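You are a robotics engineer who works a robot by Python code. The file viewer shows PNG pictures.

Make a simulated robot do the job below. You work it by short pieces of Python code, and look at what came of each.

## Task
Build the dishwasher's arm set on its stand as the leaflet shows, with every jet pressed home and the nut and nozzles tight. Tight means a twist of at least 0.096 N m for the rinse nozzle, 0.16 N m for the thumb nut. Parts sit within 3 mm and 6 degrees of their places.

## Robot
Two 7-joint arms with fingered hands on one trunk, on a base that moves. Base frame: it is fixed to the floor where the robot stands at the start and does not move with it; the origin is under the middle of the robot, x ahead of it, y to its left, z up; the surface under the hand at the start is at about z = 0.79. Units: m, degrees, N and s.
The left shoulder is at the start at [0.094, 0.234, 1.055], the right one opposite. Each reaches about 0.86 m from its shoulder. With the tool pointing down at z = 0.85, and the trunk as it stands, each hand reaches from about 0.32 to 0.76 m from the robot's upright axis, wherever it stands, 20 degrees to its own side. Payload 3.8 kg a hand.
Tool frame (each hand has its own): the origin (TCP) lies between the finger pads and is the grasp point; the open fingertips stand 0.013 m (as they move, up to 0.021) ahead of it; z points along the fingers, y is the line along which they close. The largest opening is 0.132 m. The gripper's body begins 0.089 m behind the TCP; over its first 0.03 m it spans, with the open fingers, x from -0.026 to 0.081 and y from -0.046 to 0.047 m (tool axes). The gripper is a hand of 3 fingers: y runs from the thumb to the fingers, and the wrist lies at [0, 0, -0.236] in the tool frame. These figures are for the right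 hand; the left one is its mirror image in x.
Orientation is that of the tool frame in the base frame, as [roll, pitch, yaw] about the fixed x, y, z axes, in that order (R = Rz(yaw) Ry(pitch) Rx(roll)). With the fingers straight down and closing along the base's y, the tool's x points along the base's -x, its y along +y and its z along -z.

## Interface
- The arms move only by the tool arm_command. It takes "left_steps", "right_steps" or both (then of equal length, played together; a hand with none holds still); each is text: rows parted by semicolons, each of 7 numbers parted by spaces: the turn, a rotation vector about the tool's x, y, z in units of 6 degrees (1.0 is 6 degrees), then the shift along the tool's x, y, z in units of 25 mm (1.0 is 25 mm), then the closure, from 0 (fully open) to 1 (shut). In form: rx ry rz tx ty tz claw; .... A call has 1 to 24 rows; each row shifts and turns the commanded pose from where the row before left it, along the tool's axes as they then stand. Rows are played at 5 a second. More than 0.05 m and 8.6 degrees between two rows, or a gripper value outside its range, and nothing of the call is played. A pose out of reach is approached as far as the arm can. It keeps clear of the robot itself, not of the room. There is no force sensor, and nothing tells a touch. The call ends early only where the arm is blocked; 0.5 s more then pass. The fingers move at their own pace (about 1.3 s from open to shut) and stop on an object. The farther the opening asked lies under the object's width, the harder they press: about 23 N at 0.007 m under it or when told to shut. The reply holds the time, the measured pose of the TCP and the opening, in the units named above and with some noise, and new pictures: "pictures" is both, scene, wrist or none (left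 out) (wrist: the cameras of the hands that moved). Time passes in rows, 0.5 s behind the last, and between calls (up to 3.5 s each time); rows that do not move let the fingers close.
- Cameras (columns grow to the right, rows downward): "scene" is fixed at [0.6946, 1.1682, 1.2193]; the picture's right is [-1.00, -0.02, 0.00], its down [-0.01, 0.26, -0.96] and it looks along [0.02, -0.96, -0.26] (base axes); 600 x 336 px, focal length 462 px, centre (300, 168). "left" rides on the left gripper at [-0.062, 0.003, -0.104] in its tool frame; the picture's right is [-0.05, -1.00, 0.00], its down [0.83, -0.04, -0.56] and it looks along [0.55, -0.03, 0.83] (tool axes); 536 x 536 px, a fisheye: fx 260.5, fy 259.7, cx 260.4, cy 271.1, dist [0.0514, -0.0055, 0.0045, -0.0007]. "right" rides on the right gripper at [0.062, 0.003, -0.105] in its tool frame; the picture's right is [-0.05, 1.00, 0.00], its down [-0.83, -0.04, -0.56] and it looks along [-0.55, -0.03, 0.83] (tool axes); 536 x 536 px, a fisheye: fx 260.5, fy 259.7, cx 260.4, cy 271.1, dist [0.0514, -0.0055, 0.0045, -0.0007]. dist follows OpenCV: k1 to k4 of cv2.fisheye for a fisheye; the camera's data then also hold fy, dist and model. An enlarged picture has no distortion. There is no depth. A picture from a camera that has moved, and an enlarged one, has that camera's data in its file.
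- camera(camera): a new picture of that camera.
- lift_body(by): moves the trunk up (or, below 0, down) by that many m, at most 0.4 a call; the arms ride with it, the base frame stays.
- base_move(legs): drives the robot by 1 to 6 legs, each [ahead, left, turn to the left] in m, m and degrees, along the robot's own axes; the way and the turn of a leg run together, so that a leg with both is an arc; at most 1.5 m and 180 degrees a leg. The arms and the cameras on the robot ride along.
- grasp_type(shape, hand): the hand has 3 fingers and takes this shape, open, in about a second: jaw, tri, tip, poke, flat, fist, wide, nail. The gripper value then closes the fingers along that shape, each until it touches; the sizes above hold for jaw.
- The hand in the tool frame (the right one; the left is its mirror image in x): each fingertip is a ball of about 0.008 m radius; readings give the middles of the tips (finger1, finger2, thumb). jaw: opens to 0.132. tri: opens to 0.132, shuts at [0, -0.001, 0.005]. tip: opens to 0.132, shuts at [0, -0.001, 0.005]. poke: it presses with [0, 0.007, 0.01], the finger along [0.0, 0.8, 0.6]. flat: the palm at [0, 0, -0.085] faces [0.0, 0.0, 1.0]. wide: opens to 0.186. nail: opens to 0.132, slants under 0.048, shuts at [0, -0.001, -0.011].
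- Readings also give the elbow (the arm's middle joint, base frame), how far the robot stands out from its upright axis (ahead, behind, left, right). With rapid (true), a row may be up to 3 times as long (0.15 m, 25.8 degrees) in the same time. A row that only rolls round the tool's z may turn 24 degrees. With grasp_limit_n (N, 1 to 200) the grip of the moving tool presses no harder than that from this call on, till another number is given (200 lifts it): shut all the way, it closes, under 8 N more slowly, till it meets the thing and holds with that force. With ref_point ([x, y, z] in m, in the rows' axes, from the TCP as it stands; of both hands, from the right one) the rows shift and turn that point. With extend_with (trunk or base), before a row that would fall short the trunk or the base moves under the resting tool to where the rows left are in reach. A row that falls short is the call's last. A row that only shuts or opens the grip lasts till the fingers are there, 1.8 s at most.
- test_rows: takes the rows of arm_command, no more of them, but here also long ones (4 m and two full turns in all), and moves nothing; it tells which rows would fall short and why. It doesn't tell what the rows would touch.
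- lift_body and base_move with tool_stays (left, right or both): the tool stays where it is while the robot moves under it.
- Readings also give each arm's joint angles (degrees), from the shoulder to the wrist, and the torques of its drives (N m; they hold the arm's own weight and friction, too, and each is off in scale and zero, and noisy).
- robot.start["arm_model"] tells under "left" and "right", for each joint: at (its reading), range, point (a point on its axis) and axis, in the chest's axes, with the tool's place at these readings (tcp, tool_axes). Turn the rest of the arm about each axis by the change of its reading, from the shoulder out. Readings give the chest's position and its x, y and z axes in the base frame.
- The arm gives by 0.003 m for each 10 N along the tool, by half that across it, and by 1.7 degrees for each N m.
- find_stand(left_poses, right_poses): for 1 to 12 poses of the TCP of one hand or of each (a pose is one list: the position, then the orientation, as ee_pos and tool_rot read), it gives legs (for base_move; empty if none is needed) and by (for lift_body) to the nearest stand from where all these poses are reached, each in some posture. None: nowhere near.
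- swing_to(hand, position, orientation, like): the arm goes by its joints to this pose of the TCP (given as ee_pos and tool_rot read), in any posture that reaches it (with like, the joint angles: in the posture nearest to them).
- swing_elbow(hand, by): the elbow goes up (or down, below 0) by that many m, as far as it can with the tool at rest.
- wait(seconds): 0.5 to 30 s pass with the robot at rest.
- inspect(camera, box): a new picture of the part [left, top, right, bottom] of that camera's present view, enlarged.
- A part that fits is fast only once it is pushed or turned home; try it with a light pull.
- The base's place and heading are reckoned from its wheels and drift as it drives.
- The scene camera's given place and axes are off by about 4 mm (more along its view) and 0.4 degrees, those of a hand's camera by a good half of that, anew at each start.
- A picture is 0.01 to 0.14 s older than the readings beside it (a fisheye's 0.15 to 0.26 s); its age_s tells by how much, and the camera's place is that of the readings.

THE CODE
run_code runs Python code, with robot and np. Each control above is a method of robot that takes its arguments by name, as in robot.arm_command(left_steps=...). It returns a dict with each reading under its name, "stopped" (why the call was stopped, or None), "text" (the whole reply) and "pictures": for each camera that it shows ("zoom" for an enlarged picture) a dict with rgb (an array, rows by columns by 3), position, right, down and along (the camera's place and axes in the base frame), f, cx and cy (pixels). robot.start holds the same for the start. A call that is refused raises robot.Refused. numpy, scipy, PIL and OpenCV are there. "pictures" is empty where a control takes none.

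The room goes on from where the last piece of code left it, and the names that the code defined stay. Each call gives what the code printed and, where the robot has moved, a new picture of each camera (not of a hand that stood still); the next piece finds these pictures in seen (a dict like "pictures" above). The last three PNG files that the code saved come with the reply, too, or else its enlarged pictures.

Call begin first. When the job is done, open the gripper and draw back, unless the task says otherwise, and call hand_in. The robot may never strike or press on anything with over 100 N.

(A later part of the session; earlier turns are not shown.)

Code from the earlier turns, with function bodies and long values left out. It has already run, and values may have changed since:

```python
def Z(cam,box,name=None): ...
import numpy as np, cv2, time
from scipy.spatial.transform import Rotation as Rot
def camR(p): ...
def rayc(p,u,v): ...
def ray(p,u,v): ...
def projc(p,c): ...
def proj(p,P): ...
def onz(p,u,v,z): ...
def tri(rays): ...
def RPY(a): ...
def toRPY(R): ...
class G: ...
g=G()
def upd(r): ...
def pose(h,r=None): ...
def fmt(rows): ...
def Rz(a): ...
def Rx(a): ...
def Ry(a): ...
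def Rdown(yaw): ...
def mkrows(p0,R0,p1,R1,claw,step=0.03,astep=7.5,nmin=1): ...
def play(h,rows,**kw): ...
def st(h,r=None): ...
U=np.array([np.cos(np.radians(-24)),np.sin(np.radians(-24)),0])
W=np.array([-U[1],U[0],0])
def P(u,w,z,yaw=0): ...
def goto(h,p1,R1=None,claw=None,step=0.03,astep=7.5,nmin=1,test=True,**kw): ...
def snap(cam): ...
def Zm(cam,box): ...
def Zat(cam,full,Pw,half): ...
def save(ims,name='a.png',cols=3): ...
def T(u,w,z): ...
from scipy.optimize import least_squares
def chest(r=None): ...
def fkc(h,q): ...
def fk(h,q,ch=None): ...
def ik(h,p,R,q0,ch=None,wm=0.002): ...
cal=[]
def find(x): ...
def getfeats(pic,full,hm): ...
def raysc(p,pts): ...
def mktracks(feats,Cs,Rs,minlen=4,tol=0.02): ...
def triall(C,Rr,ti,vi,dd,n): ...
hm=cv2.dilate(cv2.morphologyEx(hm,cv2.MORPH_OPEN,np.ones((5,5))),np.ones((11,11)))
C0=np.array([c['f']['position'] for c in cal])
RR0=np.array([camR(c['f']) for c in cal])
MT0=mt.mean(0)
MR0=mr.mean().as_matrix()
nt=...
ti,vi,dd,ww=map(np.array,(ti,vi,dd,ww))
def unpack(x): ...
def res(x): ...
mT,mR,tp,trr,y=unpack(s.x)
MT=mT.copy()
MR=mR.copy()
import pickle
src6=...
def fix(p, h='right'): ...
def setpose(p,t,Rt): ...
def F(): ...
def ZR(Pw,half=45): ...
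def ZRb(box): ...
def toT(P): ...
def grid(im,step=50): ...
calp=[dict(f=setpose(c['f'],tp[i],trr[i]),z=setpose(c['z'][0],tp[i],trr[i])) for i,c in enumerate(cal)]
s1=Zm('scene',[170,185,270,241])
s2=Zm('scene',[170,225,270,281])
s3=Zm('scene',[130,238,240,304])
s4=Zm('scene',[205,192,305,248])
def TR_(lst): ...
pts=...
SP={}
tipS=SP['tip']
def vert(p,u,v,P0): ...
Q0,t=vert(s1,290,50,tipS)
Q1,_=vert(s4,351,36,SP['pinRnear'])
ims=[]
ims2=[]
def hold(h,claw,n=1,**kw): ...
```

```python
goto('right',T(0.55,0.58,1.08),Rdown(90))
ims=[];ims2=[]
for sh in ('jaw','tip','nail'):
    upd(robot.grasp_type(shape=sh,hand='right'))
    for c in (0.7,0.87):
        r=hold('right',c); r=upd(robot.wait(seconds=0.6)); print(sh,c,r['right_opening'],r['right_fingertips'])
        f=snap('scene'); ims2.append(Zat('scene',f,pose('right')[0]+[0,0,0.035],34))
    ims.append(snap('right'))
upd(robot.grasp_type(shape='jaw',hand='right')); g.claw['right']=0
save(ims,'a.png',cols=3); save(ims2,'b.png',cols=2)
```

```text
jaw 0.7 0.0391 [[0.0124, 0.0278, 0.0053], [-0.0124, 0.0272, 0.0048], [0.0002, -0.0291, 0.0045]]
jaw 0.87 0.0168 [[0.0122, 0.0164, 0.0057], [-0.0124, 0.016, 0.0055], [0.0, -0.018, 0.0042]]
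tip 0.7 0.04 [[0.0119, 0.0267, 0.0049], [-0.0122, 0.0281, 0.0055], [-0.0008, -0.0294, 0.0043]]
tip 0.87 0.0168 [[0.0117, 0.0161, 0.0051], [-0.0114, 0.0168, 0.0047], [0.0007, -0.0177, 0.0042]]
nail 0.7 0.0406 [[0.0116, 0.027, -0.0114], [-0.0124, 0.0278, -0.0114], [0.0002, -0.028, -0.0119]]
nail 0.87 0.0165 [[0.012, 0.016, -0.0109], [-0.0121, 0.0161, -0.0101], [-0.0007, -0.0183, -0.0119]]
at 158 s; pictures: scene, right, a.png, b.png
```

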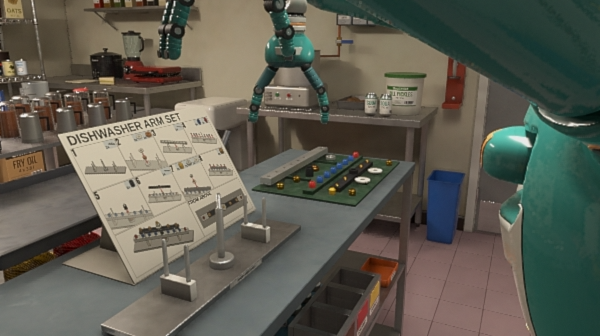

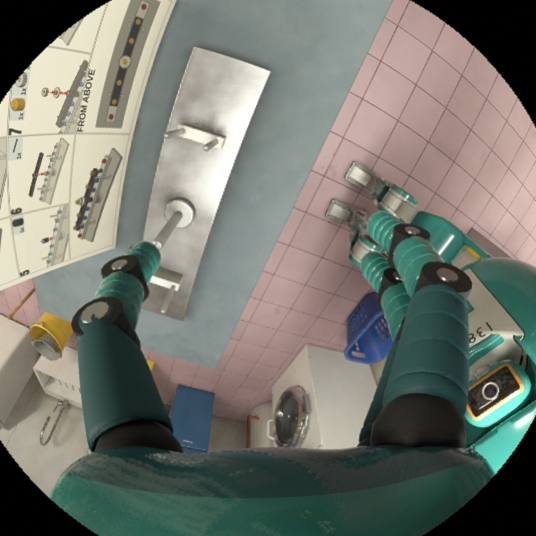

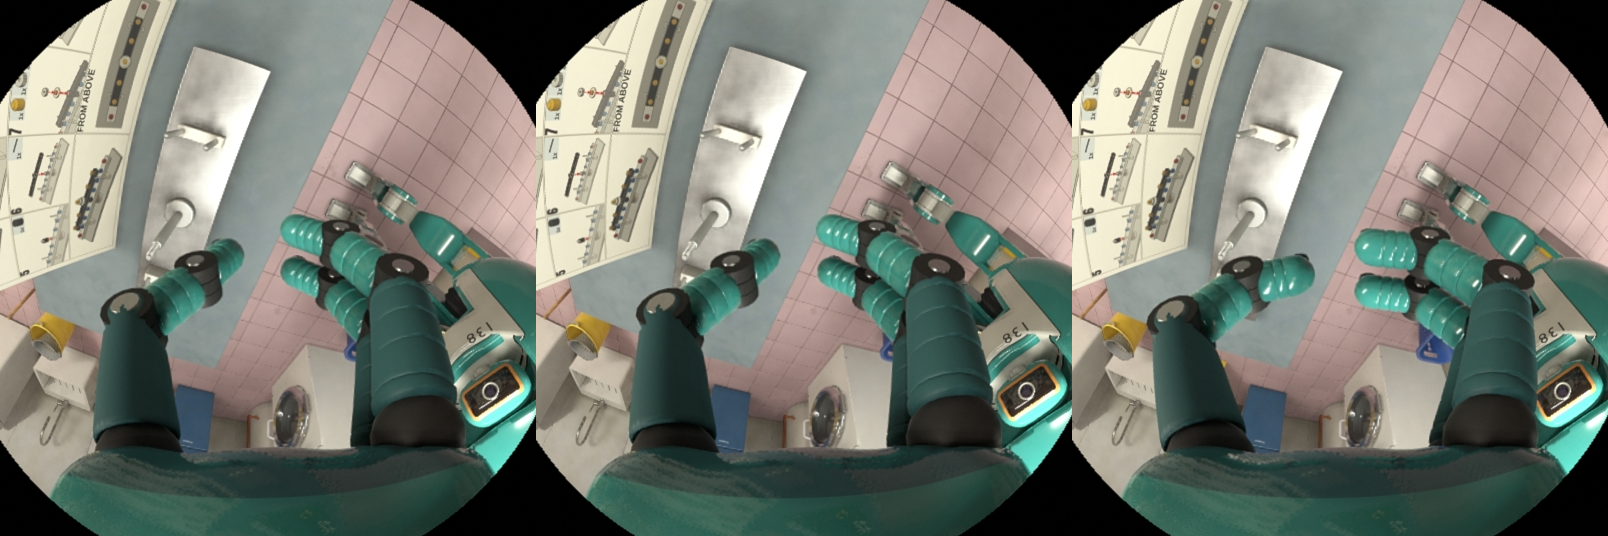

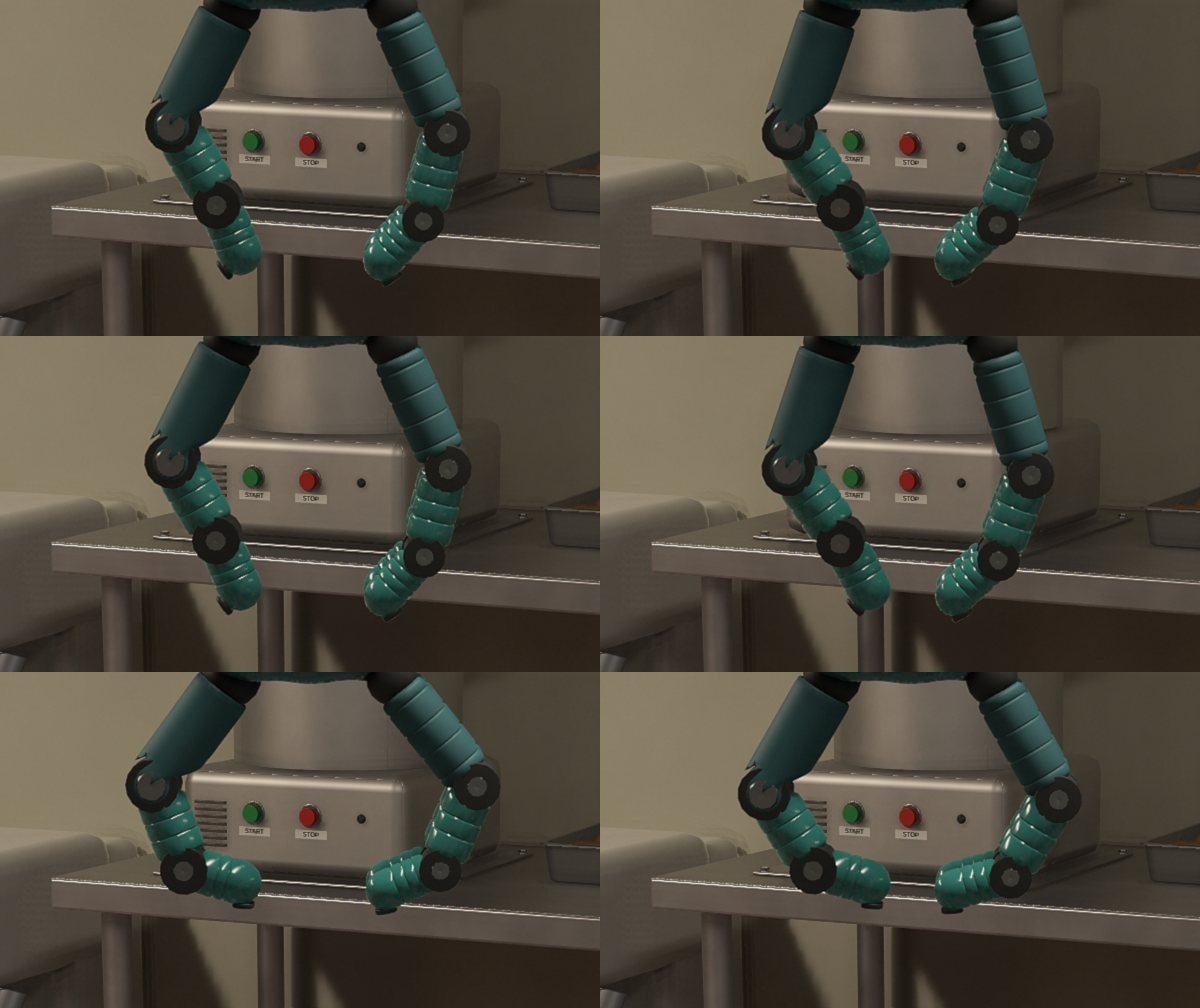

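```python
def base():
    x,y,h=g.last['robot x, y, heading']; return np.array([x,y,0.]),Rz(h)
bp,bR=base()
for q in ([10,20,0,70,0,0,0],[0,25,0,90,0,0,0],[-10,25,0,100,0,30,0],[0,20,0,60,0,0,-60]):
    p,R,pts=fk('left',q); print(q,bR.T@(p-bp),bR.T@R[:,2],toRPY(bR.T@R),bR.T@(pts[3]-bp))
st('left')
```

```text
[10, 20, 0, 70, 0, 0, 0] [0.51   0.3976 0.5979] [ 0.9081  0.0667 -0.4134] [115.9904 -19.3639  85.0149] [0.0373 0.3522 0.8437]
[0, 25, 0, 90, 0, 0, 0] [0.4887 0.3933 0.694 ] [ 0.965  -0.0006 -0.2625] [106.7091 -24.0661  82.9842] [-0.0194  0.3813  0.86  ]
[-10, 25, 0, 100, 0, 30, 0] [0.4275 0.3325 0.8174] [ 0.9517 -0.2301  0.2035] [ 77.1724 -23.5589  81.6082] [-0.0768  0.3813  0.8757]
[0, 20, 0, 60, 0, 0, -60] [0.3376 0.455  0.4669] [ 0.7125  0.1706 -0.6807] [176.5381 -47.0038  18.193 ] [-0.0223  0.3553  0.8496]
left [0.7906, 0.6308, 1.2117] [180.0, 0.2, 125.2] open 0.1317 q [121.3, 67.4, -64.3, 87.3, -66.4, 115.4, -65.5] tau [11.29, 1.03, 4.71, -2.0, -0.14, -0.15, 0.01]
at 158 s; pictures: none, as the robot has not moved
```

```python
def swing(h,p,R,q):
    try:
        r=upd(robot.swing_to(hand=h,position=[float(x) for x in p],orientation=[float(x) for x in toRPY(R)],like=[float(x) for x in q])); st(h); print(r['stopped']); return True
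    except robot.Refused as ex: print('refused',ex); return False
p1_=bp+bR@[0.24,0.42,0.86]
q1,e,m=ik('left',p1_,bR@Rdown(0),[30,70,-40,120,-60,80,-30]); print(q1,e,m,bR.T@(fk('left',q1)[2][3]-bp))
q2=[-35,22,0,65,0,0,0]; p2_,R2_,pts=fk('left',q2); print(bR.T@(p2_-bp),bR.T@(pts[3]-bp))
for q2 in ([-35,18,0,45,0,0,0],[-30,18,0,40,0,0,0]):
    p2_,R2_,pts=fk('left',q2); print(bR.T@(p2_-bp),bR.T@(pts[3]-bp),toRPY(bR.T@R2_))
p3_=bp+bR@[0.16,0.40,0.62]
for yw in (0,90,-90):
    q3,e,m=ik('left',p3_,bR@Rdown(yw),[-30,30,0,90,-90,60,0]); print(yw,q3,e,m,bR.T@(fk('left',q3)[2][3]-bp))
```

```text
[-32.3524  86.4482  31.231  135.8636 -98.8585  78.2886 -54.1738] 0.0002830687423858723 8.136368838121001 [-0.0126  0.5662  1.1612]
[-0.0885  0.5135  0.451 ] [-0.2042  0.3527  0.9477]
[-0.278   0.4937  0.4361] [-0.2068  0.3315  0.9406] [-173.9134  -17.0814   84.6625]
[-0.2558  0.4982  0.4164] [-0.1846  0.3355  0.9208] [-173.9274  -17.1344   84.7115]
0 [  -9.6312   74.1275  -33.1939  120.6409 -140.6224   53.6007  -43.4515] 0.0001877587031871432 23.35907342897211 [-0.009   0.5511  1.0513]
90 [  -9.7947   73.9712  -32.9283  120.6279 -140.5939   53.727    46.3516] 0.00018787317114133938 23.37205910468525 [-0.0098  0.5508  1.0508]
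-90 [  2.4716  81.6116 -50.5073 121.2191  37.1184 -47.0037  57.426 ] 6.264384078428267e-05 22.78087875736057 [0.0365 0.5603 1.0765]
at 158 s; pictures: none, as the robot has not moved
```

```python
qa=[40,60,-30,125,-90,70,-30]; pa,Ra,pts=fk('left',qa); print(bR.T@(pa-bp),bR.T@(pts[3]-bp),bR.T@Ra[:,2])
qb=[0,16,0,30,0,0,0]; pb,Rb,pts=fk('left',qb); print(bR.T@(pb-bp),bR.T@(pts[3]-bp))
ok=swing('left',p1_,bR@Rdown(0),q1)
if ok: swing('left',pb,Rb,qb)
print(g.last['stands out'])
```

```text
[0.3547 0.1088 0.8721] [0.1875 0.4934 1.0044] [-0.0538 -0.6385 -0.7677]
[0.0885 0.4653 0.337 ] [-0.0241  0.3339  0.8429]
left [0.6764, 0.9059, 0.8594] [179.9, 0.0, 155.5] open 0.1317 q [-31.0, 85.5, 30.5, 136.0, -99.3, 79.4, -54.3] tau [0.13, 4.93, 4.59, 1.06, -0.03, -0.1, -0.02]
None
left [0.5577, 1.0098, 0.3366] [165.8, -15.3, 61.2] open 0.1317 q [0.0, 16.2, -0.4, 30.1, -7.7, -0.3, 8.5] tau [-2.8, 3.12, 0.84, 0.83, 0.04, -0.05, -0.05]
None
[0.629, 0.28, 0.487, 0.388]
at 168 s; pictures: scene, left
```

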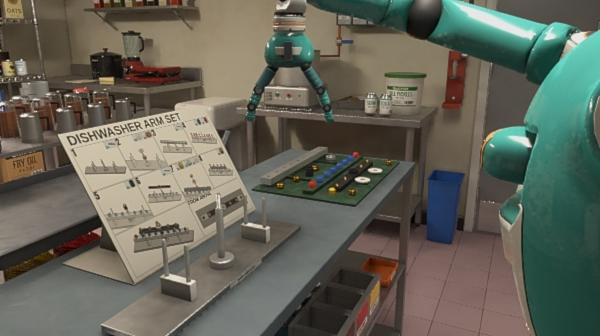

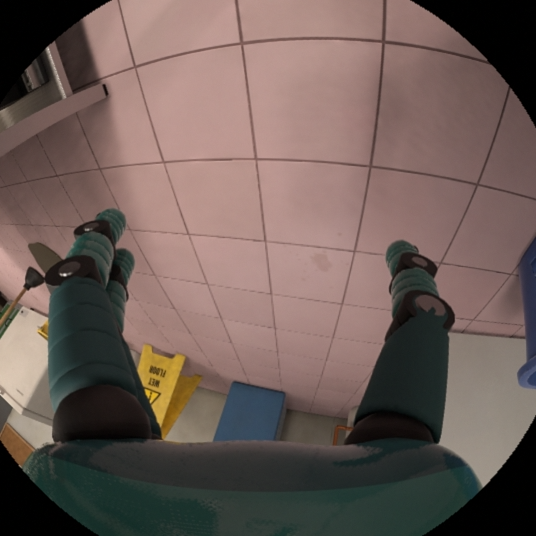

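```python
# landmarks on the leaflet from the calibration views
Pall,eall,dall=triall(tp+trr@MT,trr@MR,ti,vi,dd,nt)
featsz=[getfeats(c['z'][0],c['f'],hm) for c in cal]
tracks=mktracks(featsz,C0,RR0)
LMP=[];LMD=[]
for k,t in enumerate(tracks):
    e=np.linalg.norm(eall[ti==k],axis=1)*530; Pk=Pall[k]; q=toT(Pk)
    if e.max()<0.8 and len(t)>=5 and 0.7<q[0]<0.95 and 0.35<q[1]<0.85 and 0.79<q[2]<1.1:
        for i,a in t: LMP.append(Pk);LMD.append(featsz[i][1][a])
LMP=np.array(LMP);LMD=np.array(LMD); print(len(LMP),toT(LMP).min(0),toT(LMP).max(0))
c_=LMP.mean(0); n_=np.linalg.svd(LMP-c_,full_matrices=False)[2][2]; print('plane',toT(c_),toT(n_),np.std((LMP-c_)@n_))
pickle.dump(dict(LMP=LMP,LMD=LMD,SP=SP),open('/workdir/lm.pkl','wb'))
def drive(u,w,head=-24):
    bp,bR=base(); d=bR.T@(T(u,w,0)-bp); h=g.last['robot x, y, heading'][2]
    r=upd(robot.base_move(legs=[[float(d[0]),float(d[1]),float(head-h)]]))
    print('base',toT(base()[0]),r['robot x, y, heading'],r['stopped']); return r
goto('right',bp+bR@[0.45,-0.17,1.06],Rdown(-24))
drive(0.12,0.18); st('right'); print(g.last['stands out'])
```

```text
2927 [0.7486 0.4004 0.8032] [0.8814 0.8013 1.0362]
plane [0.8101 0.5891 0.9105] [ 0.8658 -0.0166 -0.5001] 0.0004028129488796996
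base [0.1278 0.1934 0.    ] [0.1954, 0.1247, -24.3] None
right [0.5329, -0.2173, 1.0617] [-179.8, 0.1, 156.9] open 0.132 q [118.7, 68.3, -83.3, 106.2, 111.5, -89.6, -28.1] tau [13.82, 2.36, 6.57, -2.07, 0.03, -0.09, -0.03]
[0.498, 0.28, 0.486, 0.493]
at 177 s; pictures: scene, right, left
```

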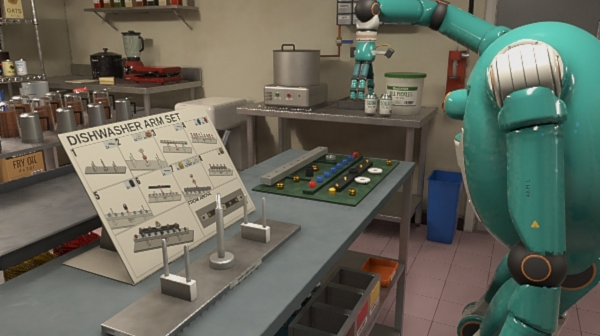

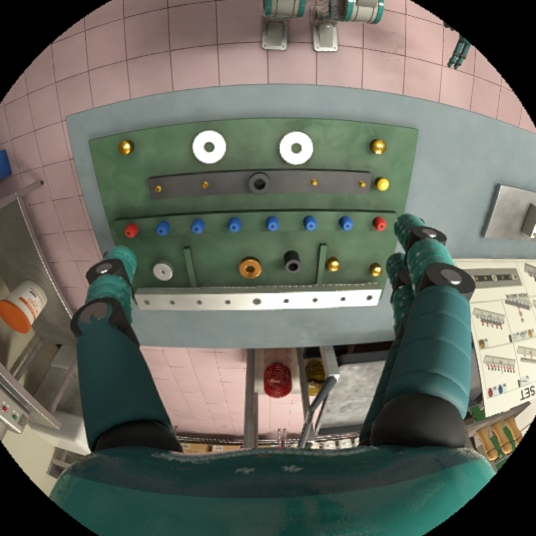

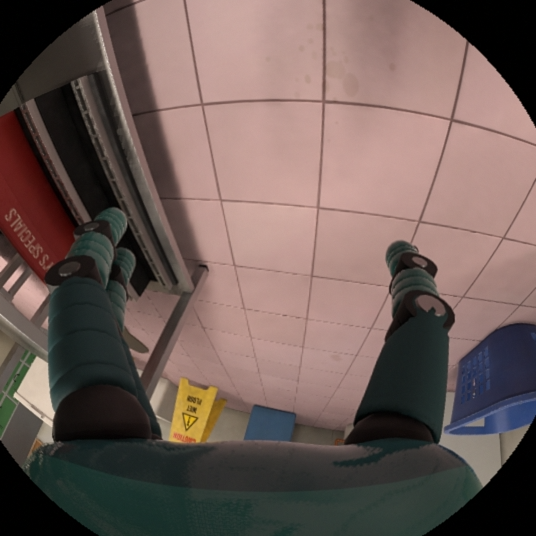

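```python
mv=[]
for (u,w,z,yw) in [(0.58,0.0,1.04,0),(0.58,-0.12,0.94,0),(0.70,-0.12,0.94,0),(0.72,0.0,0.94,0),(0.70,0.12,0.94,0),(0.58,0.12,0.94,0),(0.56,0.0,0.94,0),(0.66,-0.05,0.98,80),(0.66,0.05,0.98,-80)]:
    try: goto('right',T(u,w,z),Rdown(-24+yw))
    except RuntimeError as e: print(str(e)[:200]); continue
    upd(robot.wait(seconds=0.8)); f=F()
    mv.append(dict(f=f,z=ZRb([140,110,390,360])))
st('right')
save([m['z'] for m in mv])
```

```text
right [0.6211, -0.2214, 0.983] [-179.9, -0.1, 75.9] open 0.132 q [117.5, 53.9, -96.8, 87.0, 110.2, -78.1, 43.4] tau [16.22, 4.15, 6.56, -1.94, 0.03, -0.07, 0.01]
at 200 s; pictures: scene, right, a.png
```

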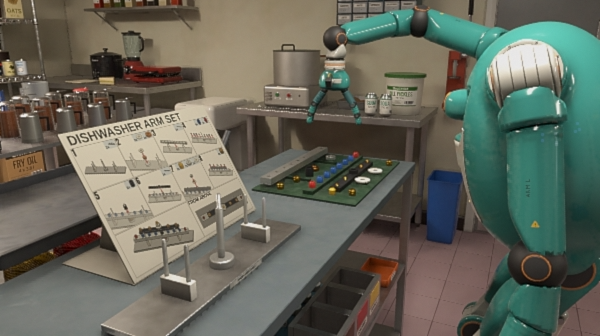

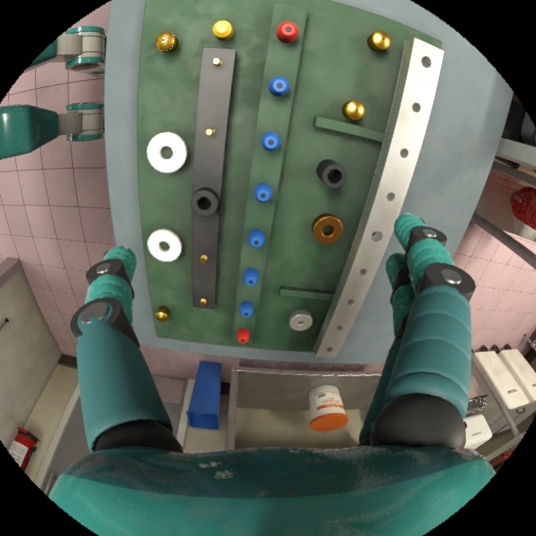

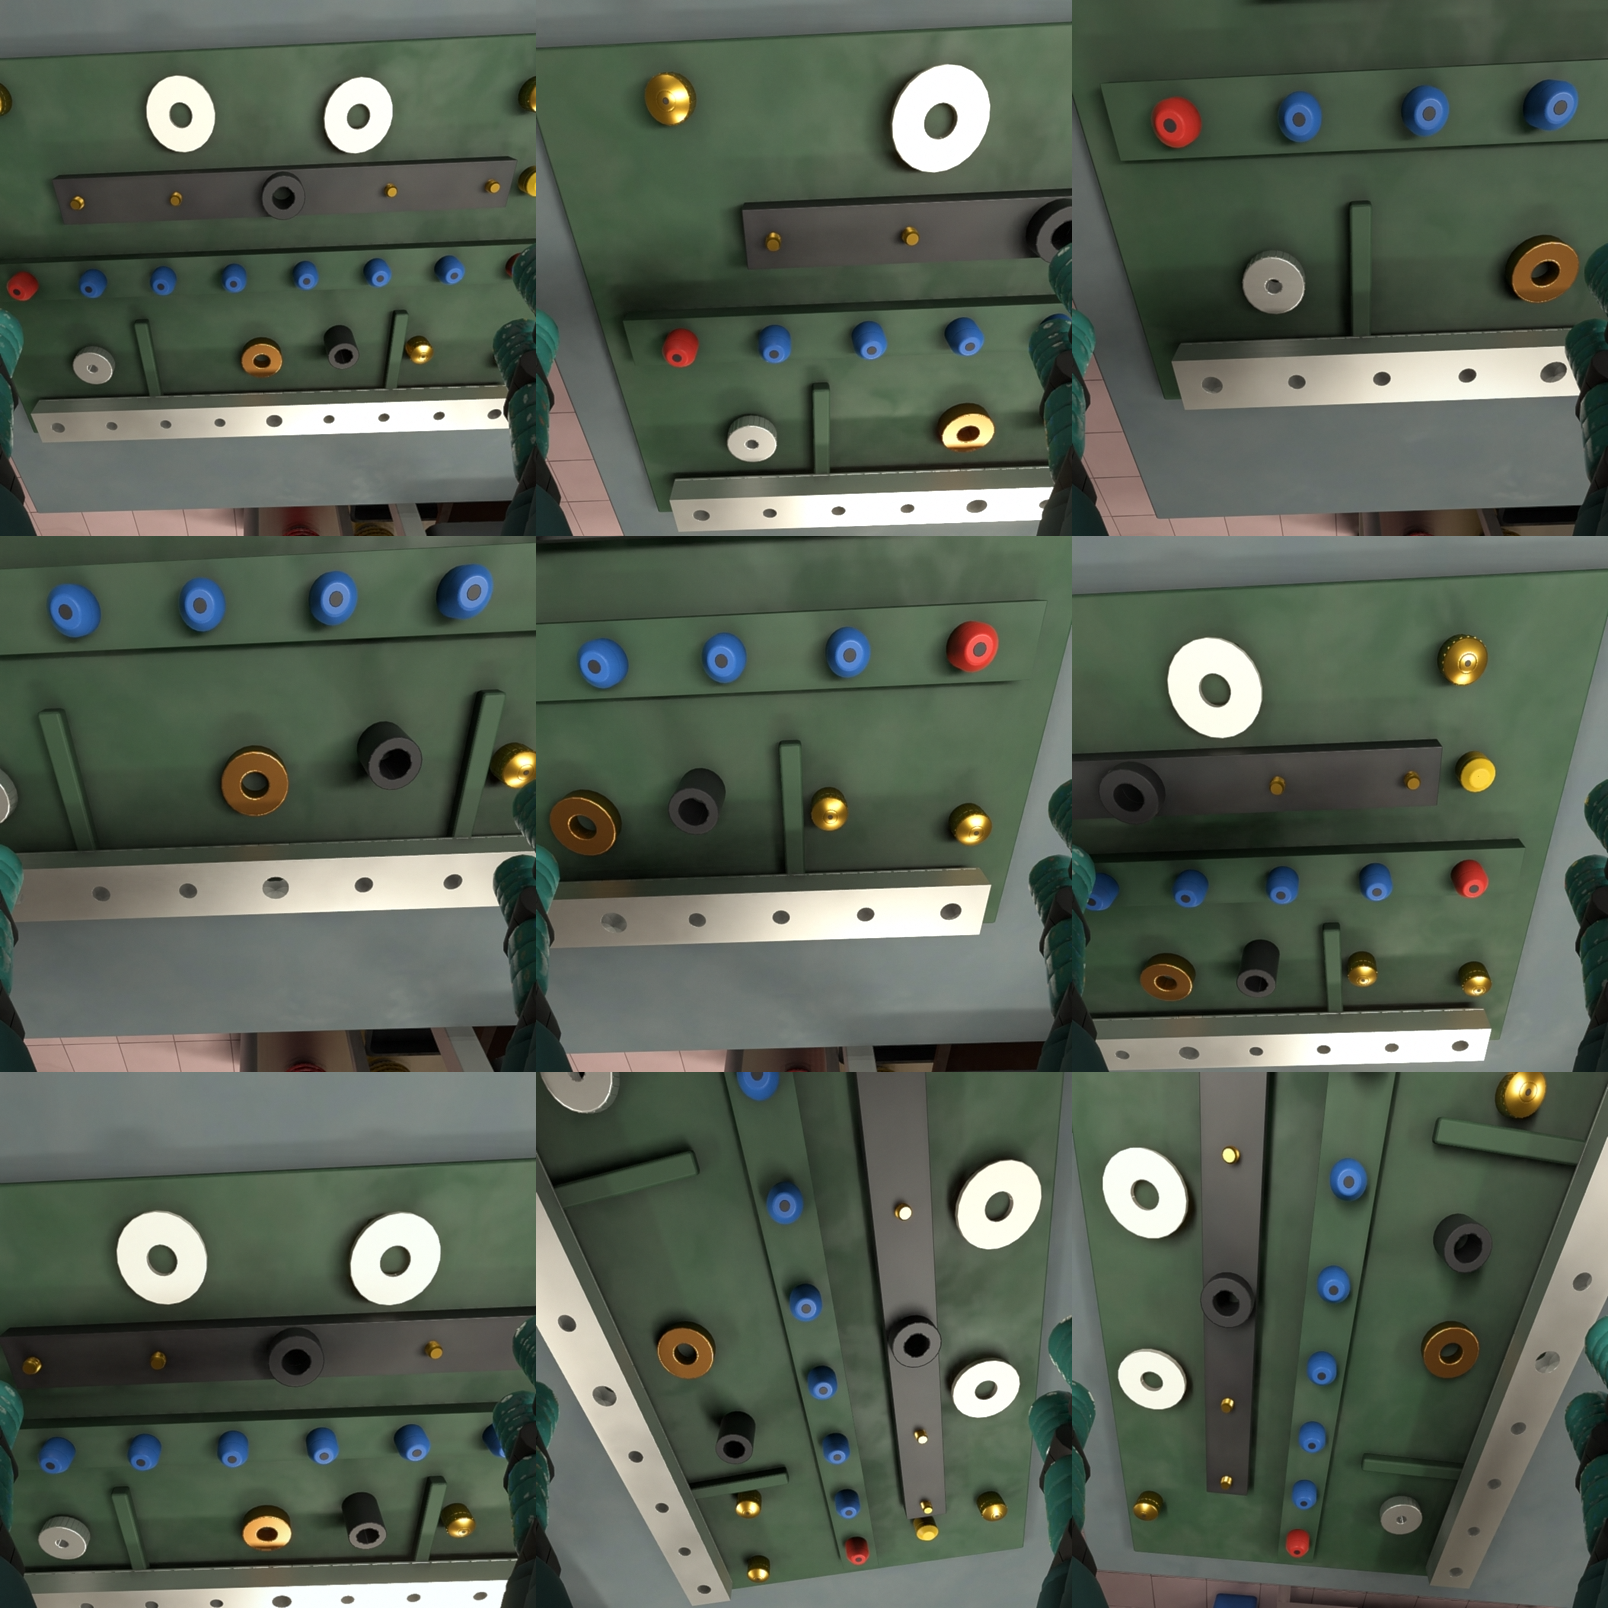

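```python
def TM(lst):
    rs=[ray(mv[int(v//536)*3+int(u//536)]['z'],u%536,v%536) for u,v in lst]
    Pp,e=tri(rs); return Pp,np.round(np.array(e)*1000,1)
pts=dict(
 bush=[(262,360),(968,432),(1546,272),(254.5,784),(581,826),(1166,983),(266.5,1531),(685,1353),(1451,1353)],
 washA=[(181,116),(940,120),(162,1260),(998,1206),(1151,1381)],
 washB=[(358.5,116),(1215,690),(395,1261),(986,1390),(1144,1195)],
 nut=[(93,369),(752,444),(1273.5,287),(61,1543),(1401,1518)],
 spacer=[(344,355),(395,764),(694,809),(1255,982),(367,1533),(734,1446),(1468,1246)],
 hub=[(283,198),(1129,796),(296,1361),(915,1344),(1226,1303)],
 warm=[(274.5,421),(976.5,506),(1553,372),(275.5,888),(613.5,923),(1189,1053),(281.5,1601),(604,1396),(1548,1362)],
 wh1=[(58.5,428),(701.5,515.5),(1212,385),(1455,1572)],
 wh2=[(112,426),(769.5,513),(1297,382),(1474,1531)],
 wh3=[(166,424.5),(838.5,511),(1382,379),(101,894),(1494,1484)],
 wh4=[(220,422.5),(907,508.5),(1467.5,375.5),(188,891),(567,1323),(1518,1429)],
 wh5=[(329,419),(364,885),(697,920),(1256,1051),(636,1457),(1582,1282)],
 wh6=[(384,417.5),(453,882),(781.5,917),(1323.5,1049.5),(662,1507)],
 wh7=[(439,415.5),(866,914.5),(1391.5,1047.5),(684.5,1551)],
 wh8=[(495,413.5),(951,911.5),(1460.5,1045.5),(704,1589)],
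 j1=[(18,290),(677.5,357),(1170,125),(1296,1549)],
 j2=[(91,289),(773.5,353),(1298.5,120),(52,1463),(1303,1501)],
 j3=[(163,286),(870.5,350),(1428.5,114),(65.5,612),(143,1460),(1311,1443)],
 j4=[(235,284),(968,345),(1560,107),(200,606),(233,1457),(785,1205),(1322,1373)],
 j5=[(307,281),(336,599),(594.5,666),(1186,895),(324,1453),(805,1308),(1334,1286)],
 j6=[(380,278),(474,593),(722,661),(1281.5,892),(416,1450),(823,1389),(1350,1180)],
 j7=[(453,275),(850,655.5),(1377,889),(837,1456)],
 j8=[(979.5,649.5),(1474,886),(859,1558)],
 s1=[(76,204),(773,244),(31,1366),(1226,1484)],
 s2=[(175.5,201),(911.5,238.5),(157,1361),(903,1213),(1228,1407)],
 s3=[(392.5,192.5),(1277,787),(436,1352),(921,1438),(1229,1155)],
 s4=[(495,188),(1414,781),(926,1508)],
 cap=[(1479,774),(926,1532)],
 n1=[(665,101),(1147,1512)], n2=[(1468,663),(993,1513)], n3=[(830,817),(1364,979),(526,772),(748,1510)], n4=[(975,830),(1479,988),(758,1575)],
 railA=[(141,322),(821,386),(1360,204),(51,713),(120,1490)],
)
MP={}
for k,v in pts.items():
    MP[k],e=TM(v); print(k,toT(MP[k]),e)
ims=[Zm('scene',b) for b in ([250,150,350,206],[305,150,405,206])]
save(ims,'a.png',cols=1)
for (i,u,v) in [(5,1607-1072,570-536),(1,0,52)]: print('mat edge',toT(onz(mv[i]['z'],u,v,0.795)))
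```

```text
bush [ 0.7445 -0.0031  0.8098] [0.5 0.4 0.7 0.5 1.2 1.  1.2 1.2 0.3]
washA [ 0.5484 -0.0476  0.8112] [1.1 0.4 0.3 0.9 1.5]
washB [0.5546 0.0679 0.811 ] [0.6 0.6 0.6 0.6 1.3]
nut [ 0.7432 -0.1528  0.8138] [0.9 0.4 0.4 1.4 1.9]
spacer [0.7314 0.0656 0.8257] [1.1 1.2 1.4 0.7 0.6 1.5 1. ]
hub [0.601  0.0174 0.8226] [0.9 0.5 0.4 0.6 1.4]
warm [0.8    0.006  0.8282] [0.8 0.7 0.1 0.6 0.8 0.7 0.8 0.6 0.3]
wh1 [ 0.7967 -0.1934  0.83  ] [0.7 0.4 0.1 1. ]
wh2 [ 0.7983 -0.144   0.8289] [0.5 0.4 0.2 0.6]
wh3 [ 0.7984 -0.0938  0.8293] [0.7 0.4 0.2 0.6 0.7]
wh4 [ 0.7989 -0.0442  0.829 ] [0.5 0.4 0.1 0.9 0.9 0.5]
wh5 [0.8001 0.0562 0.8281] [1.  0.6 0.6 0.5 0.3 0.3]
wh6 [0.8012 0.1064 0.8275] [1.1 0.7 0.8 0.3 0.8]
wh7 [0.8019 0.1565 0.8272] [1.  0.7 0.4 0.5]
wh8 [0.8023 0.2071 0.827 ] [0.8 0.7 0.4 0.3]
j1 [ 0.6596 -0.1859  0.8263] [0.1 1.2 0.6 1.8]
j2 [ 0.6606 -0.131   0.8261] [1.2 0.8 0.5 0.6 1.6]
j3 [ 0.6612 -0.0757  0.8261] [0.9 1.2 0.4 0.1 0.4 1.7]
j4 [ 0.6629 -0.0289  0.8201] [ 8.6  9.4 10.3  7.8  7.7 46.6  5.9]
j5 [0.6673 0.026  0.8044] [11.5 12.7  3.5  6.5 13.1 38.1  6. ]
j6 [0.6675 0.0858 0.8054] [ 9.6 12.4  2.9  6.4 11.8 36.2  4.6]
j7 [0.6734 0.1455 0.7879] [14.8  6.8 11.8 23.4]
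j8 [0.6632 0.2002 0.8246] [0.2 0.3 0.3]
s1 [ 0.5994 -0.1274  0.8183] [0.6 0.6 0.5 0.7]
s2 [ 0.6006 -0.0576  0.8181] [0.8 0.6 1.  0.3 0.5]
s3 [0.6018 0.0931 0.8183] [1.4 0.6 0.4 0.9 1.5]
s4 [0.6032 0.1645 0.8157] [1.3 0.6 0.7]
cap [0.6033 0.1999 0.8081] [0. 0.]
n1 [ 0.5338 -0.1706  0.8125] [0.5 0.5]
n2 [0.5489 0.1869 0.811 ] [0.2 0.2]
n3 [0.7431 0.137  0.8144] [0.7 0.9 1.3 1.6]
n4 [0.7568 0.2181 0.8125] [0.8 1.6 0.9]
railA [ 0.7042 -0.1042  0.8033] [0.9 0.5 0.2 0.7 0.8]
mat edge [0.5166 0.2488 0.795 ]
mat edge [ 0.5132 -0.2294  0.795 ]
at 200 s; pictures: a.png
```

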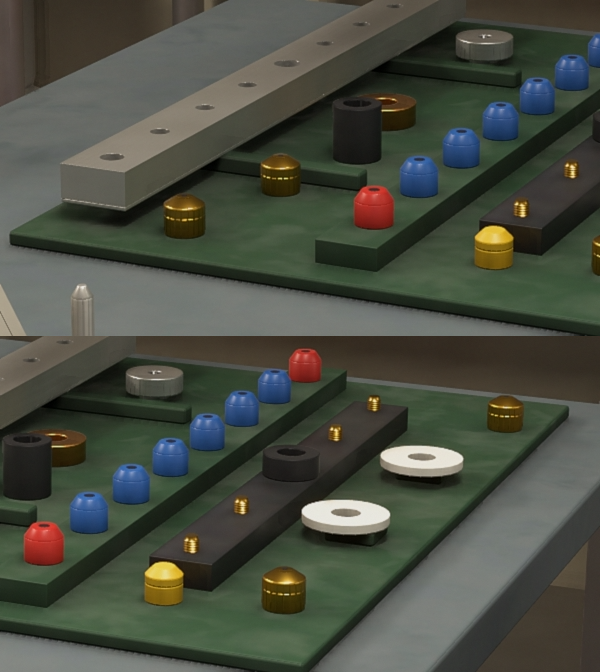

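```python
src7=r'''
from scipy.ndimage import map_coordinates, gaussian_filter, gaussian_filter1d
def fimg(p):
    if '_f' not in p: p['_f']=np.sqrt(gaussian_filter(p['rgb'].astype(np.float32),(0.8,0.8,0))/255)*255
    return p['_f']
def samp(p,uv):
    im=fimg(p); return np.stack([map_coordinates(im[...,c],[uv[...,1]-0.5,uv[...,0]-0.5],order=1,mode='nearest') for c in range(3)],-1)
def basis(n):
    n=np.asarray(n,float)/np.linalg.norm(n); a=np.array([1.,0,0])-n*n[0]; a/=np.linalg.norm(a); return a,np.cross(n,a),n
def circ(c,r,ang,n=(0,0,1)):
    a,b,_=basis(n); return np.asarray(c)+r*(np.cos(ang)[:,None]*a+np.sin(ang)[:,None]*b)
def edges(p,uv,nrm,k,pol=0,thr=1.5):
    s=np.arange(-k,k+.01,0.5); q=uv[:,None,:]+s[None,:,None]*nrm[:,None,:]
    pr=gaussian_filter1d(samp(p,q),1.5,axis=1,order=1,mode='nearest')*2
    m=np.linalg.norm(pr,axis=-1)
    if pol: m=m*(pol*pr.sum(-1)>0)
    i=np.clip((m*np.exp(-0.5*(s/(k*0.9))**2)).argmax(1),1,len(s)-2); j=np.arange(len(uv))
    for _ in range(3): i=np.clip(i+(m[j,i+1]>m[j,i])*1-(m[j,i-1]>m[j,i])*(m[j,i+1]<=m[j,i]),1,len(s)-2)
    a,b,c=m[j,i-1],m[j,i],m[j,i+1]; d=np.clip(0.5*(a-c)/np.minimum(a-2*b+c,-1e-6),-1,1)
    out=uv+(s[i]+0.5*d)[:,None]*nrm; H,Wd=p['rgb'].shape[:2]
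    ok=(b>thr)&(i>1)&(i<len(s)-2)&(out[:,0]>3)&(out[:,0]<Wd-3)&(out[:,1]>3)&(out[:,1]<H-3)
    return out,ok
def sect(p,c,sec,n=72):
    # angles in degrees from the direction that points away from the camera
    d=np.asarray(c)-p['position']; a0=np.arctan2(d[1],d[0])
    if sec is None: return np.linspace(0,2*np.pi,n,endpoint=False)
    return np.concatenate([a0+np.radians(np.arange(a,b+.1,360/n)) for a,b in sec])
def fitcirc(pics,c0,r0,free='xy',sec=None,win=(0.003,0.0015,0.0007),pol=0,nv=(0,0,1)):
    if isinstance(pics,dict): pics=[pics]
    x=np.r_[c0,r0].astype(float); idx=['xyzr'.index(k) for k in free]; nv=np.array(nv,float)
    for wv in win:
        obs=[]
        for p in pics:
            ang=sect(p,x[:3],sec); uv=proj(p,circ(x[:3],x[3],ang,nv)); t=proj(p,circ(x[:3],x[3],ang+0.01,nv))-uv
            nr=np.c_[t[:,1],-t[:,0]]; nr/=np.linalg.norm(nr,axis=1)[:,None]; nr*=np.sign(((uv-proj(p,x[:3]))*nr).sum(1))[:,None]
            sc=p['f']/np.linalg.norm(x[:3]-p['position'])
            e,ok=edges(p,uv,nr,max(2.5,wv*sc),pol); obs.append((p,e[ok],raysc(p,e[ok])@camR(p).T,sc))
        def f(y):
            xx=x.copy();xx[idx]=y;out=[]
            for p,e,d,sc in obs:
                Q=p['position']+d*(((xx[:3]-p['position'])@nv)/(d@nv))[:,None]
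                out.append((np.linalg.norm(Q-xx[:3],axis=1)-xx[3])*1000)
            return np.concatenate(out)
        s=least_squares(f,x[idx],loss='cauchy',f_scale=max(0.1,wv*200),x_scale=1e-3); x[idx]=s.x
    g.obs=obs
    return x[:3],x[3],(round(float(np.median(np.abs(s.fun))),3),round(float((np.abs(s.fun)<0.25).mean()),2),len(s.fun))
def over(p,circs=(),pts=(),lines=(),im=None):
    im=(p['rgb'] if im is None else im).copy()
    for c in circs:
        for u,v in proj(p,circ(c[0],c[1],np.linspace(0,2*np.pi,36,endpoint=False),c[2] if len(c)>2 else (0,0,1))):
            cv2.circle(im,(int((u-.5)*16),int((v-.5)*16)),14,(255,0,255),-1,cv2.LINE_AA,4)
    for q in pts:
        u,v=proj(p,q)-.5; cv2.drawMarker(im,(int(round(u)),int(round(v))),(0,255,0),cv2.MARKER_CROSS,11,1)
    for a,b in lines:
        for u,v in proj(p,np.linspace(a,b,25)): cv2.circle(im,(int((u-.5)*16),int((v-.5)*16)),12,(0,255,255),-1,cv2.LINE_AA,4)
    return im
def crop(p,im,Pw,half,out=268):
    u,v=proj(p,Pw); M=np.array([[out/2/half,0,out/2-(u-.5)*out/2/half],[0,out/2/half,out/2-(v-.5)*out/2/half]]); return cv2.warpAffine(im,M,(out,out),flags=cv2.INTER_CUBIC)
def inview(p,Pw,m=30):
    c=(np.asarray(Pw)-p['position'])@camR(p); u,v=projc(p,c); H,Wd=p['rgb'].shape[:2]; return c[2]>0 and m<u<Wd-m and m<v<H-m
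'''
exec(src7); open('/workdir/lib7.py','w').write(src7)
zs=[m['z'] for m in mv]; ims=[]
for k,r0,sec in [('bush',.016,[(-80,80)]),('bush',.0072,None),('washA',.023,None),('washA',.0072,None),('washB',.023,None),('washB',.0072,None),('nut',.016,[(-80,80)]),('nut',.004,None),('spacer',.012,[(-80,80)]),('spacer',.0072,None),('hub',.014,[(-80,80)]),('hub',.0072,None),('warm',.0072,None),('wh3',.0045,None),('wh6',.0045,None),('j2',.003,None)]:
    ps=[p for p in zs if inview(p,MP[k],25)]
    c,r,q=fitcirc(ps,MP[k],r0,'xyzr',sec); print(k,toT(c),round(r*2000,1),q)
    p=min(ps,key=lambda p:np.linalg.norm(p['position']-c)); ims.append(crop(p,over(p,[(c,r)]),c,60,200))
save(ims,cols=8)
```

```text
bush [ 0.7449 -0.003   0.8095] 36.6 (0.317, 0.42, 292)
bush [ 0.7451 -0.003   0.8111] 14.2 (0.417, 0.34, 644)
washA [ 0.5487 -0.0475  0.8119] 44.3 (0.23, 0.53, 360)
washA [ 0.5486 -0.0476  0.8122] 14.6 (0.163, 0.58, 360)
washB [0.5552 0.0675 0.8112] 44.3 (0.322, 0.42, 345)
washB [0.5552 0.0676 0.8111] 14.7 (0.303, 0.42, 347)
nut [ 0.7427 -0.1523  0.8153] 34.1 (0.158, 0.59, 165)
nut [ 0.7428 -0.1522  0.8151] 8.0 (0.188, 0.54, 357)
spacer [0.7338 0.0644 0.8202] 26.4 (0.467, 0.34, 176)
spacer [0.731  0.0659 0.8286] 14.7 (0.41, 0.32, 504)
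hub [0.6011 0.0176 0.8216] 30.5 (0.338, 0.39, 157)
hub [0.6014 0.0174 0.8243] 14.8 (0.304, 0.43, 359)
warm [0.7998 0.0061 0.8287] 14.7 (0.458, 0.35, 500)
wh3 [ 0.7983 -0.094   0.8299] 9.4 (0.291, 0.45, 360)
wh6 [0.8008 0.1063 0.8274] 9.5 (0.36, 0.45, 288)
j2 [ 0.6606 -0.1311  0.8287] 5.2 (0.159, 0.62, 360)
at 200 s; pictures: a.png
```

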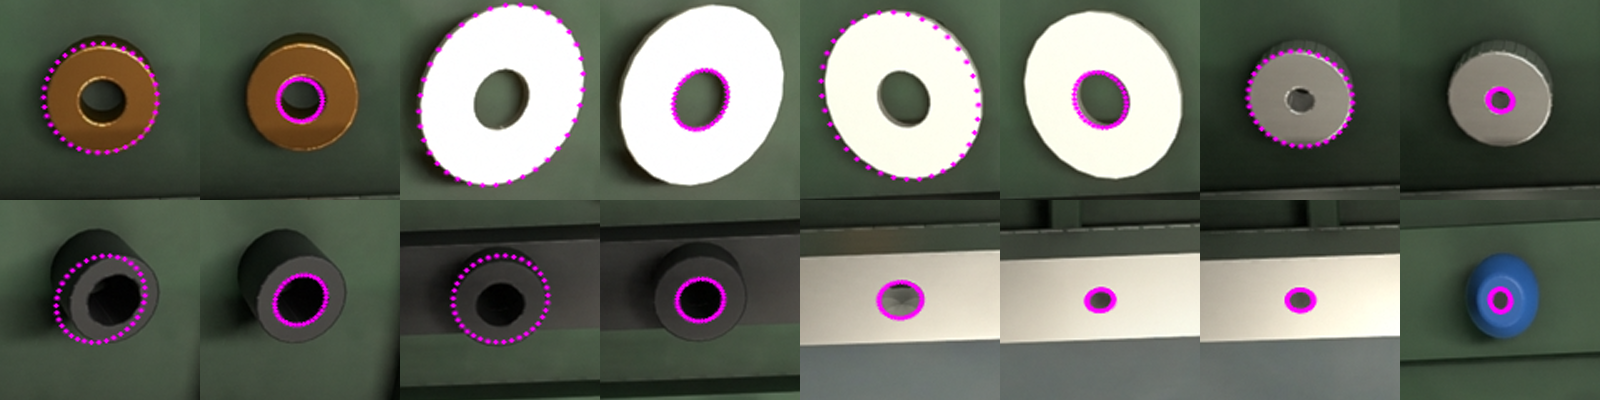

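```python
j1,j8=MP['j1'].copy(),MP['j8'].copy(); j1[2]=j8[2]=0.827
for i in range(8): MP['j%d'%(i+1)]=j1+(j8-j1)*i/7
FE={**{'j%d'%i:(.0026,-0) for i in range(1,9)},**{'wh%d'%i:(.0047,0) for i in range(1,9)},'warm':(.0073,0),'washA':(.0221,0),'washB':(.0221,0),'nut':(.004,0),'hub':(.0074,0),'spacer':(.0074,0)}
MP['spacer'][2]=0.8275; MP['hub'][2]=0.8235; MP['nut'][2]=0.815
names=list(FE); ti_=[];vi_=[];dd_=[];ww_=[]
for a,k in enumerate(names):
    for i,m in enumerate(mv):
        for p,wt in ((m['z'],1/0.3*m['z']['f']),(m['f'],260/0.3)):
            if not inview(p,MP[k],25): continue
            u,v=proj(m['f'],MP[k]).astype(int)
            if hm[min(max(v,0),535),min(max(u,0),535)]: continue
            c,r,q=fitcirc(p,MP[k],FE[k][0],'xy',win=(0.002,0.001))
            if q[1]>0.6 and q[2]>50:
                d=(c-p['position'])@camR(p); ti_.append(a);vi_.append(i);dd_.append(d/np.linalg.norm(d));ww_.append(wt); break
ti_,vi_,dd_,ww_=map(np.array,(ti_,vi_,dd_,ww_)); print(np.bincount(ti_),np.bincount(vi_))
TPm=np.array([m['f']['tcp'] for m in mv]);TRm=np.array([m['f']['tR'] for m in mv])
def resm(x,ret=False):
    y=x.reshape(-1,6); t=TPm+y[:,:3]; R=TRm@Rot.from_rotvec(y[:,3:]).as_matrix()
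    Pp,e,_=triall(t+R@MT,R@MR,ti_,vi_,dd_,len(names))
    if ret: return Pp,t,R
    zj=Pp[:8,2]; zw=Pp[8:17,2]
    return np.r_[(e*ww_[:,None]).ravel(),(y[:,:3]/0.0004).ravel(),(y[:,3:]/0.0008).ravel(),(zj-zj.mean())/0.0002,(zw-zw.mean())/0.0002,(Pp[17,2]-Pp[18,2])/0.0002]
s=least_squares(resm,np.zeros(6*len(mv)),x_scale=1e-3,loss='soft_l1'); Pp,t_,R_=resm(s.x,True)
print(np.median(np.abs(s.fun[:3*len(ti_)]))); print(np.c_[s.x.reshape(-1,6)[:,:3]*1000,np.degrees(s.x.reshape(-1,6)[:,3:])])
for k,q in zip(names,Pp): MP[k]=q; print(k,toT(q))
for i,m in enumerate(mv): m['z']=setpose(m['z'],t_[i],R_[i]); m['f']=setpose(m['f'],t_[i],R_[i])
zs=[m['z'] for m in mv]; ims=[]
for k,r0,sec in [('bush',.018,[(-80,80)]),('bush',.0078,None),('washA',.023,None),('washA',.0072,None),('washB',.023,None),('nut',.017,[(-80,80)]),('nut',.004,None),('spacer',.012,[(-80,80)]),('spacer',.0072,None),('hub',.014,[(-80,80)]),('hub',.0072,None),('warm',.0072,None),('wh3',.0045,None),('wh6',.0045,None),('j2',.003,None),('s2',.003,None)]:
    ps=[p for p in zs if inview(p,MP[k],25)]
    c,r,q=fitcirc(ps,MP[k],r0,'xyzr',sec,win=(0.0015,0.0007,0.0007)); print(k,toT(c),round(r*2000,1),q)
    p=min(ps,key=lambda p:np.linalg.norm(p['position']-c)); ims.append(crop(p,over(p,[(c,r)]),c,60,200))
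save(ims,cols=8)
```

```text
[2 7 7 7 8 7 7 5 0 4 7 6 4 4 4 2 7 5 6 5 7 6] [21 10 10 10 12  9 10 17 18]
0.13538180307352848
[[-0.4341  0.6425 -0.4477 -0.0131  0.0518 -0.0284]
 [-0.5373 -0.284  -1.2287 -0.0004  0.037   0.051 ]
 [-0.1244 -0.6513 -0.353   0.0008  0.0261 -0.0063]
 [ 0.1156 -0.6021 -0.0274  0.0049 -0.0006 -0.0148]
 [ 1.0617  0.373   0.1764  0.0065 -0.0068  0.006 ]
 [-0.3087  0.2881 -0.1122  0.0003  0.0163  0.0099]
 [-0.2242  0.7787 -0.911  -0.0145  0.0181 -0.0155]
 [ 0.5122 -0.3515  0.244   0.0076  0.0051  0.0074]
 [ 1.0362 -0.0324 -0.6978 -0.0613  0.0081 -0.008 ]]
j1 [ 0.6605 -0.1871  0.826 ]
j2 [ 0.6611 -0.1317  0.8259]
j3 [ 0.6615 -0.0764  0.826 ]
j4 [ 0.6621 -0.021   0.8261]
j5 [0.6626 0.0343 0.8261]
j6 [0.6631 0.0897 0.8261]
j7 [0.6636 0.145  0.826 ]
j8 [0.6639 0.2007 0.8251]
wh1 [0. 0. 0.]
wh2 [ 0.7995 -0.1447  0.8267]
wh3 [ 0.8002 -0.0944  0.8266]
wh4 [ 0.8005 -0.0441  0.8267]
wh5 [0.8016 0.0566 0.8266]
wh6 [0.802  0.1069 0.8266]
wh7 [0.8024 0.1572 0.8268]
wh8 [0.8023 0.2072 0.8266]
warm [0.8011 0.0062 0.8267]
washA [ 0.5484 -0.0475  0.8096]
washB [0.5549 0.0683 0.8095]
nut [ 0.7444 -0.1532  0.8114]
hub [0.6011 0.018  0.823 ]
spacer [0.7321 0.0659 0.8269]
bush [ 0.7462 -0.0029  0.808 ] 36.8 (0.175, 0.59, 294)
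bush [ 0.746  -0.0027  0.8086] 14.4 (0.147, 0.75, 648)
washA [ 0.5484 -0.0474  0.8095] 44.5 (0.091, 0.86, 360)
washA [ 0.5484 -0.0475  0.8096] 14.7 (0.062, 0.9, 360)
washB [0.5549 0.0684 0.8096] 44.6 (0.073, 0.97, 360)
nut [ 0.7443 -0.1533  0.8121] 34.1 (0.069, 0.99, 165)
nut [ 0.7445 -0.1532  0.8115] 8.0 (0.147, 0.65, 356)
spacer [0.7317 0.0663 0.827 ] 25.5 (0.243, 0.51, 230)
spacer [0.7321 0.0659 0.8269] 14.6 (0.127, 0.81, 504)
hub [0.6012 0.0177 0.8226] 28.5 (0.128, 0.75, 152)
hub [0.601  0.018  0.8231] 14.9 (0.086, 0.89, 360)
warm [0.8011 0.0062 0.8268] 14.7 (0.104, 0.8, 504)
wh3 [ 0.8001 -0.0944  0.8267] 9.7 (0.088, 0.91, 360)
wh6 [0.802  0.1069 0.8268] 9.7 (0.118, 0.88, 288)
j2 [ 0.661  -0.1317  0.826 ] 5.0 (0.108, 1.0, 360)
s2 [ 0.6004 -0.0574  0.8185] 6.2 (0.126, 0.73, 353)
at 200 s; pictures: a.png
```

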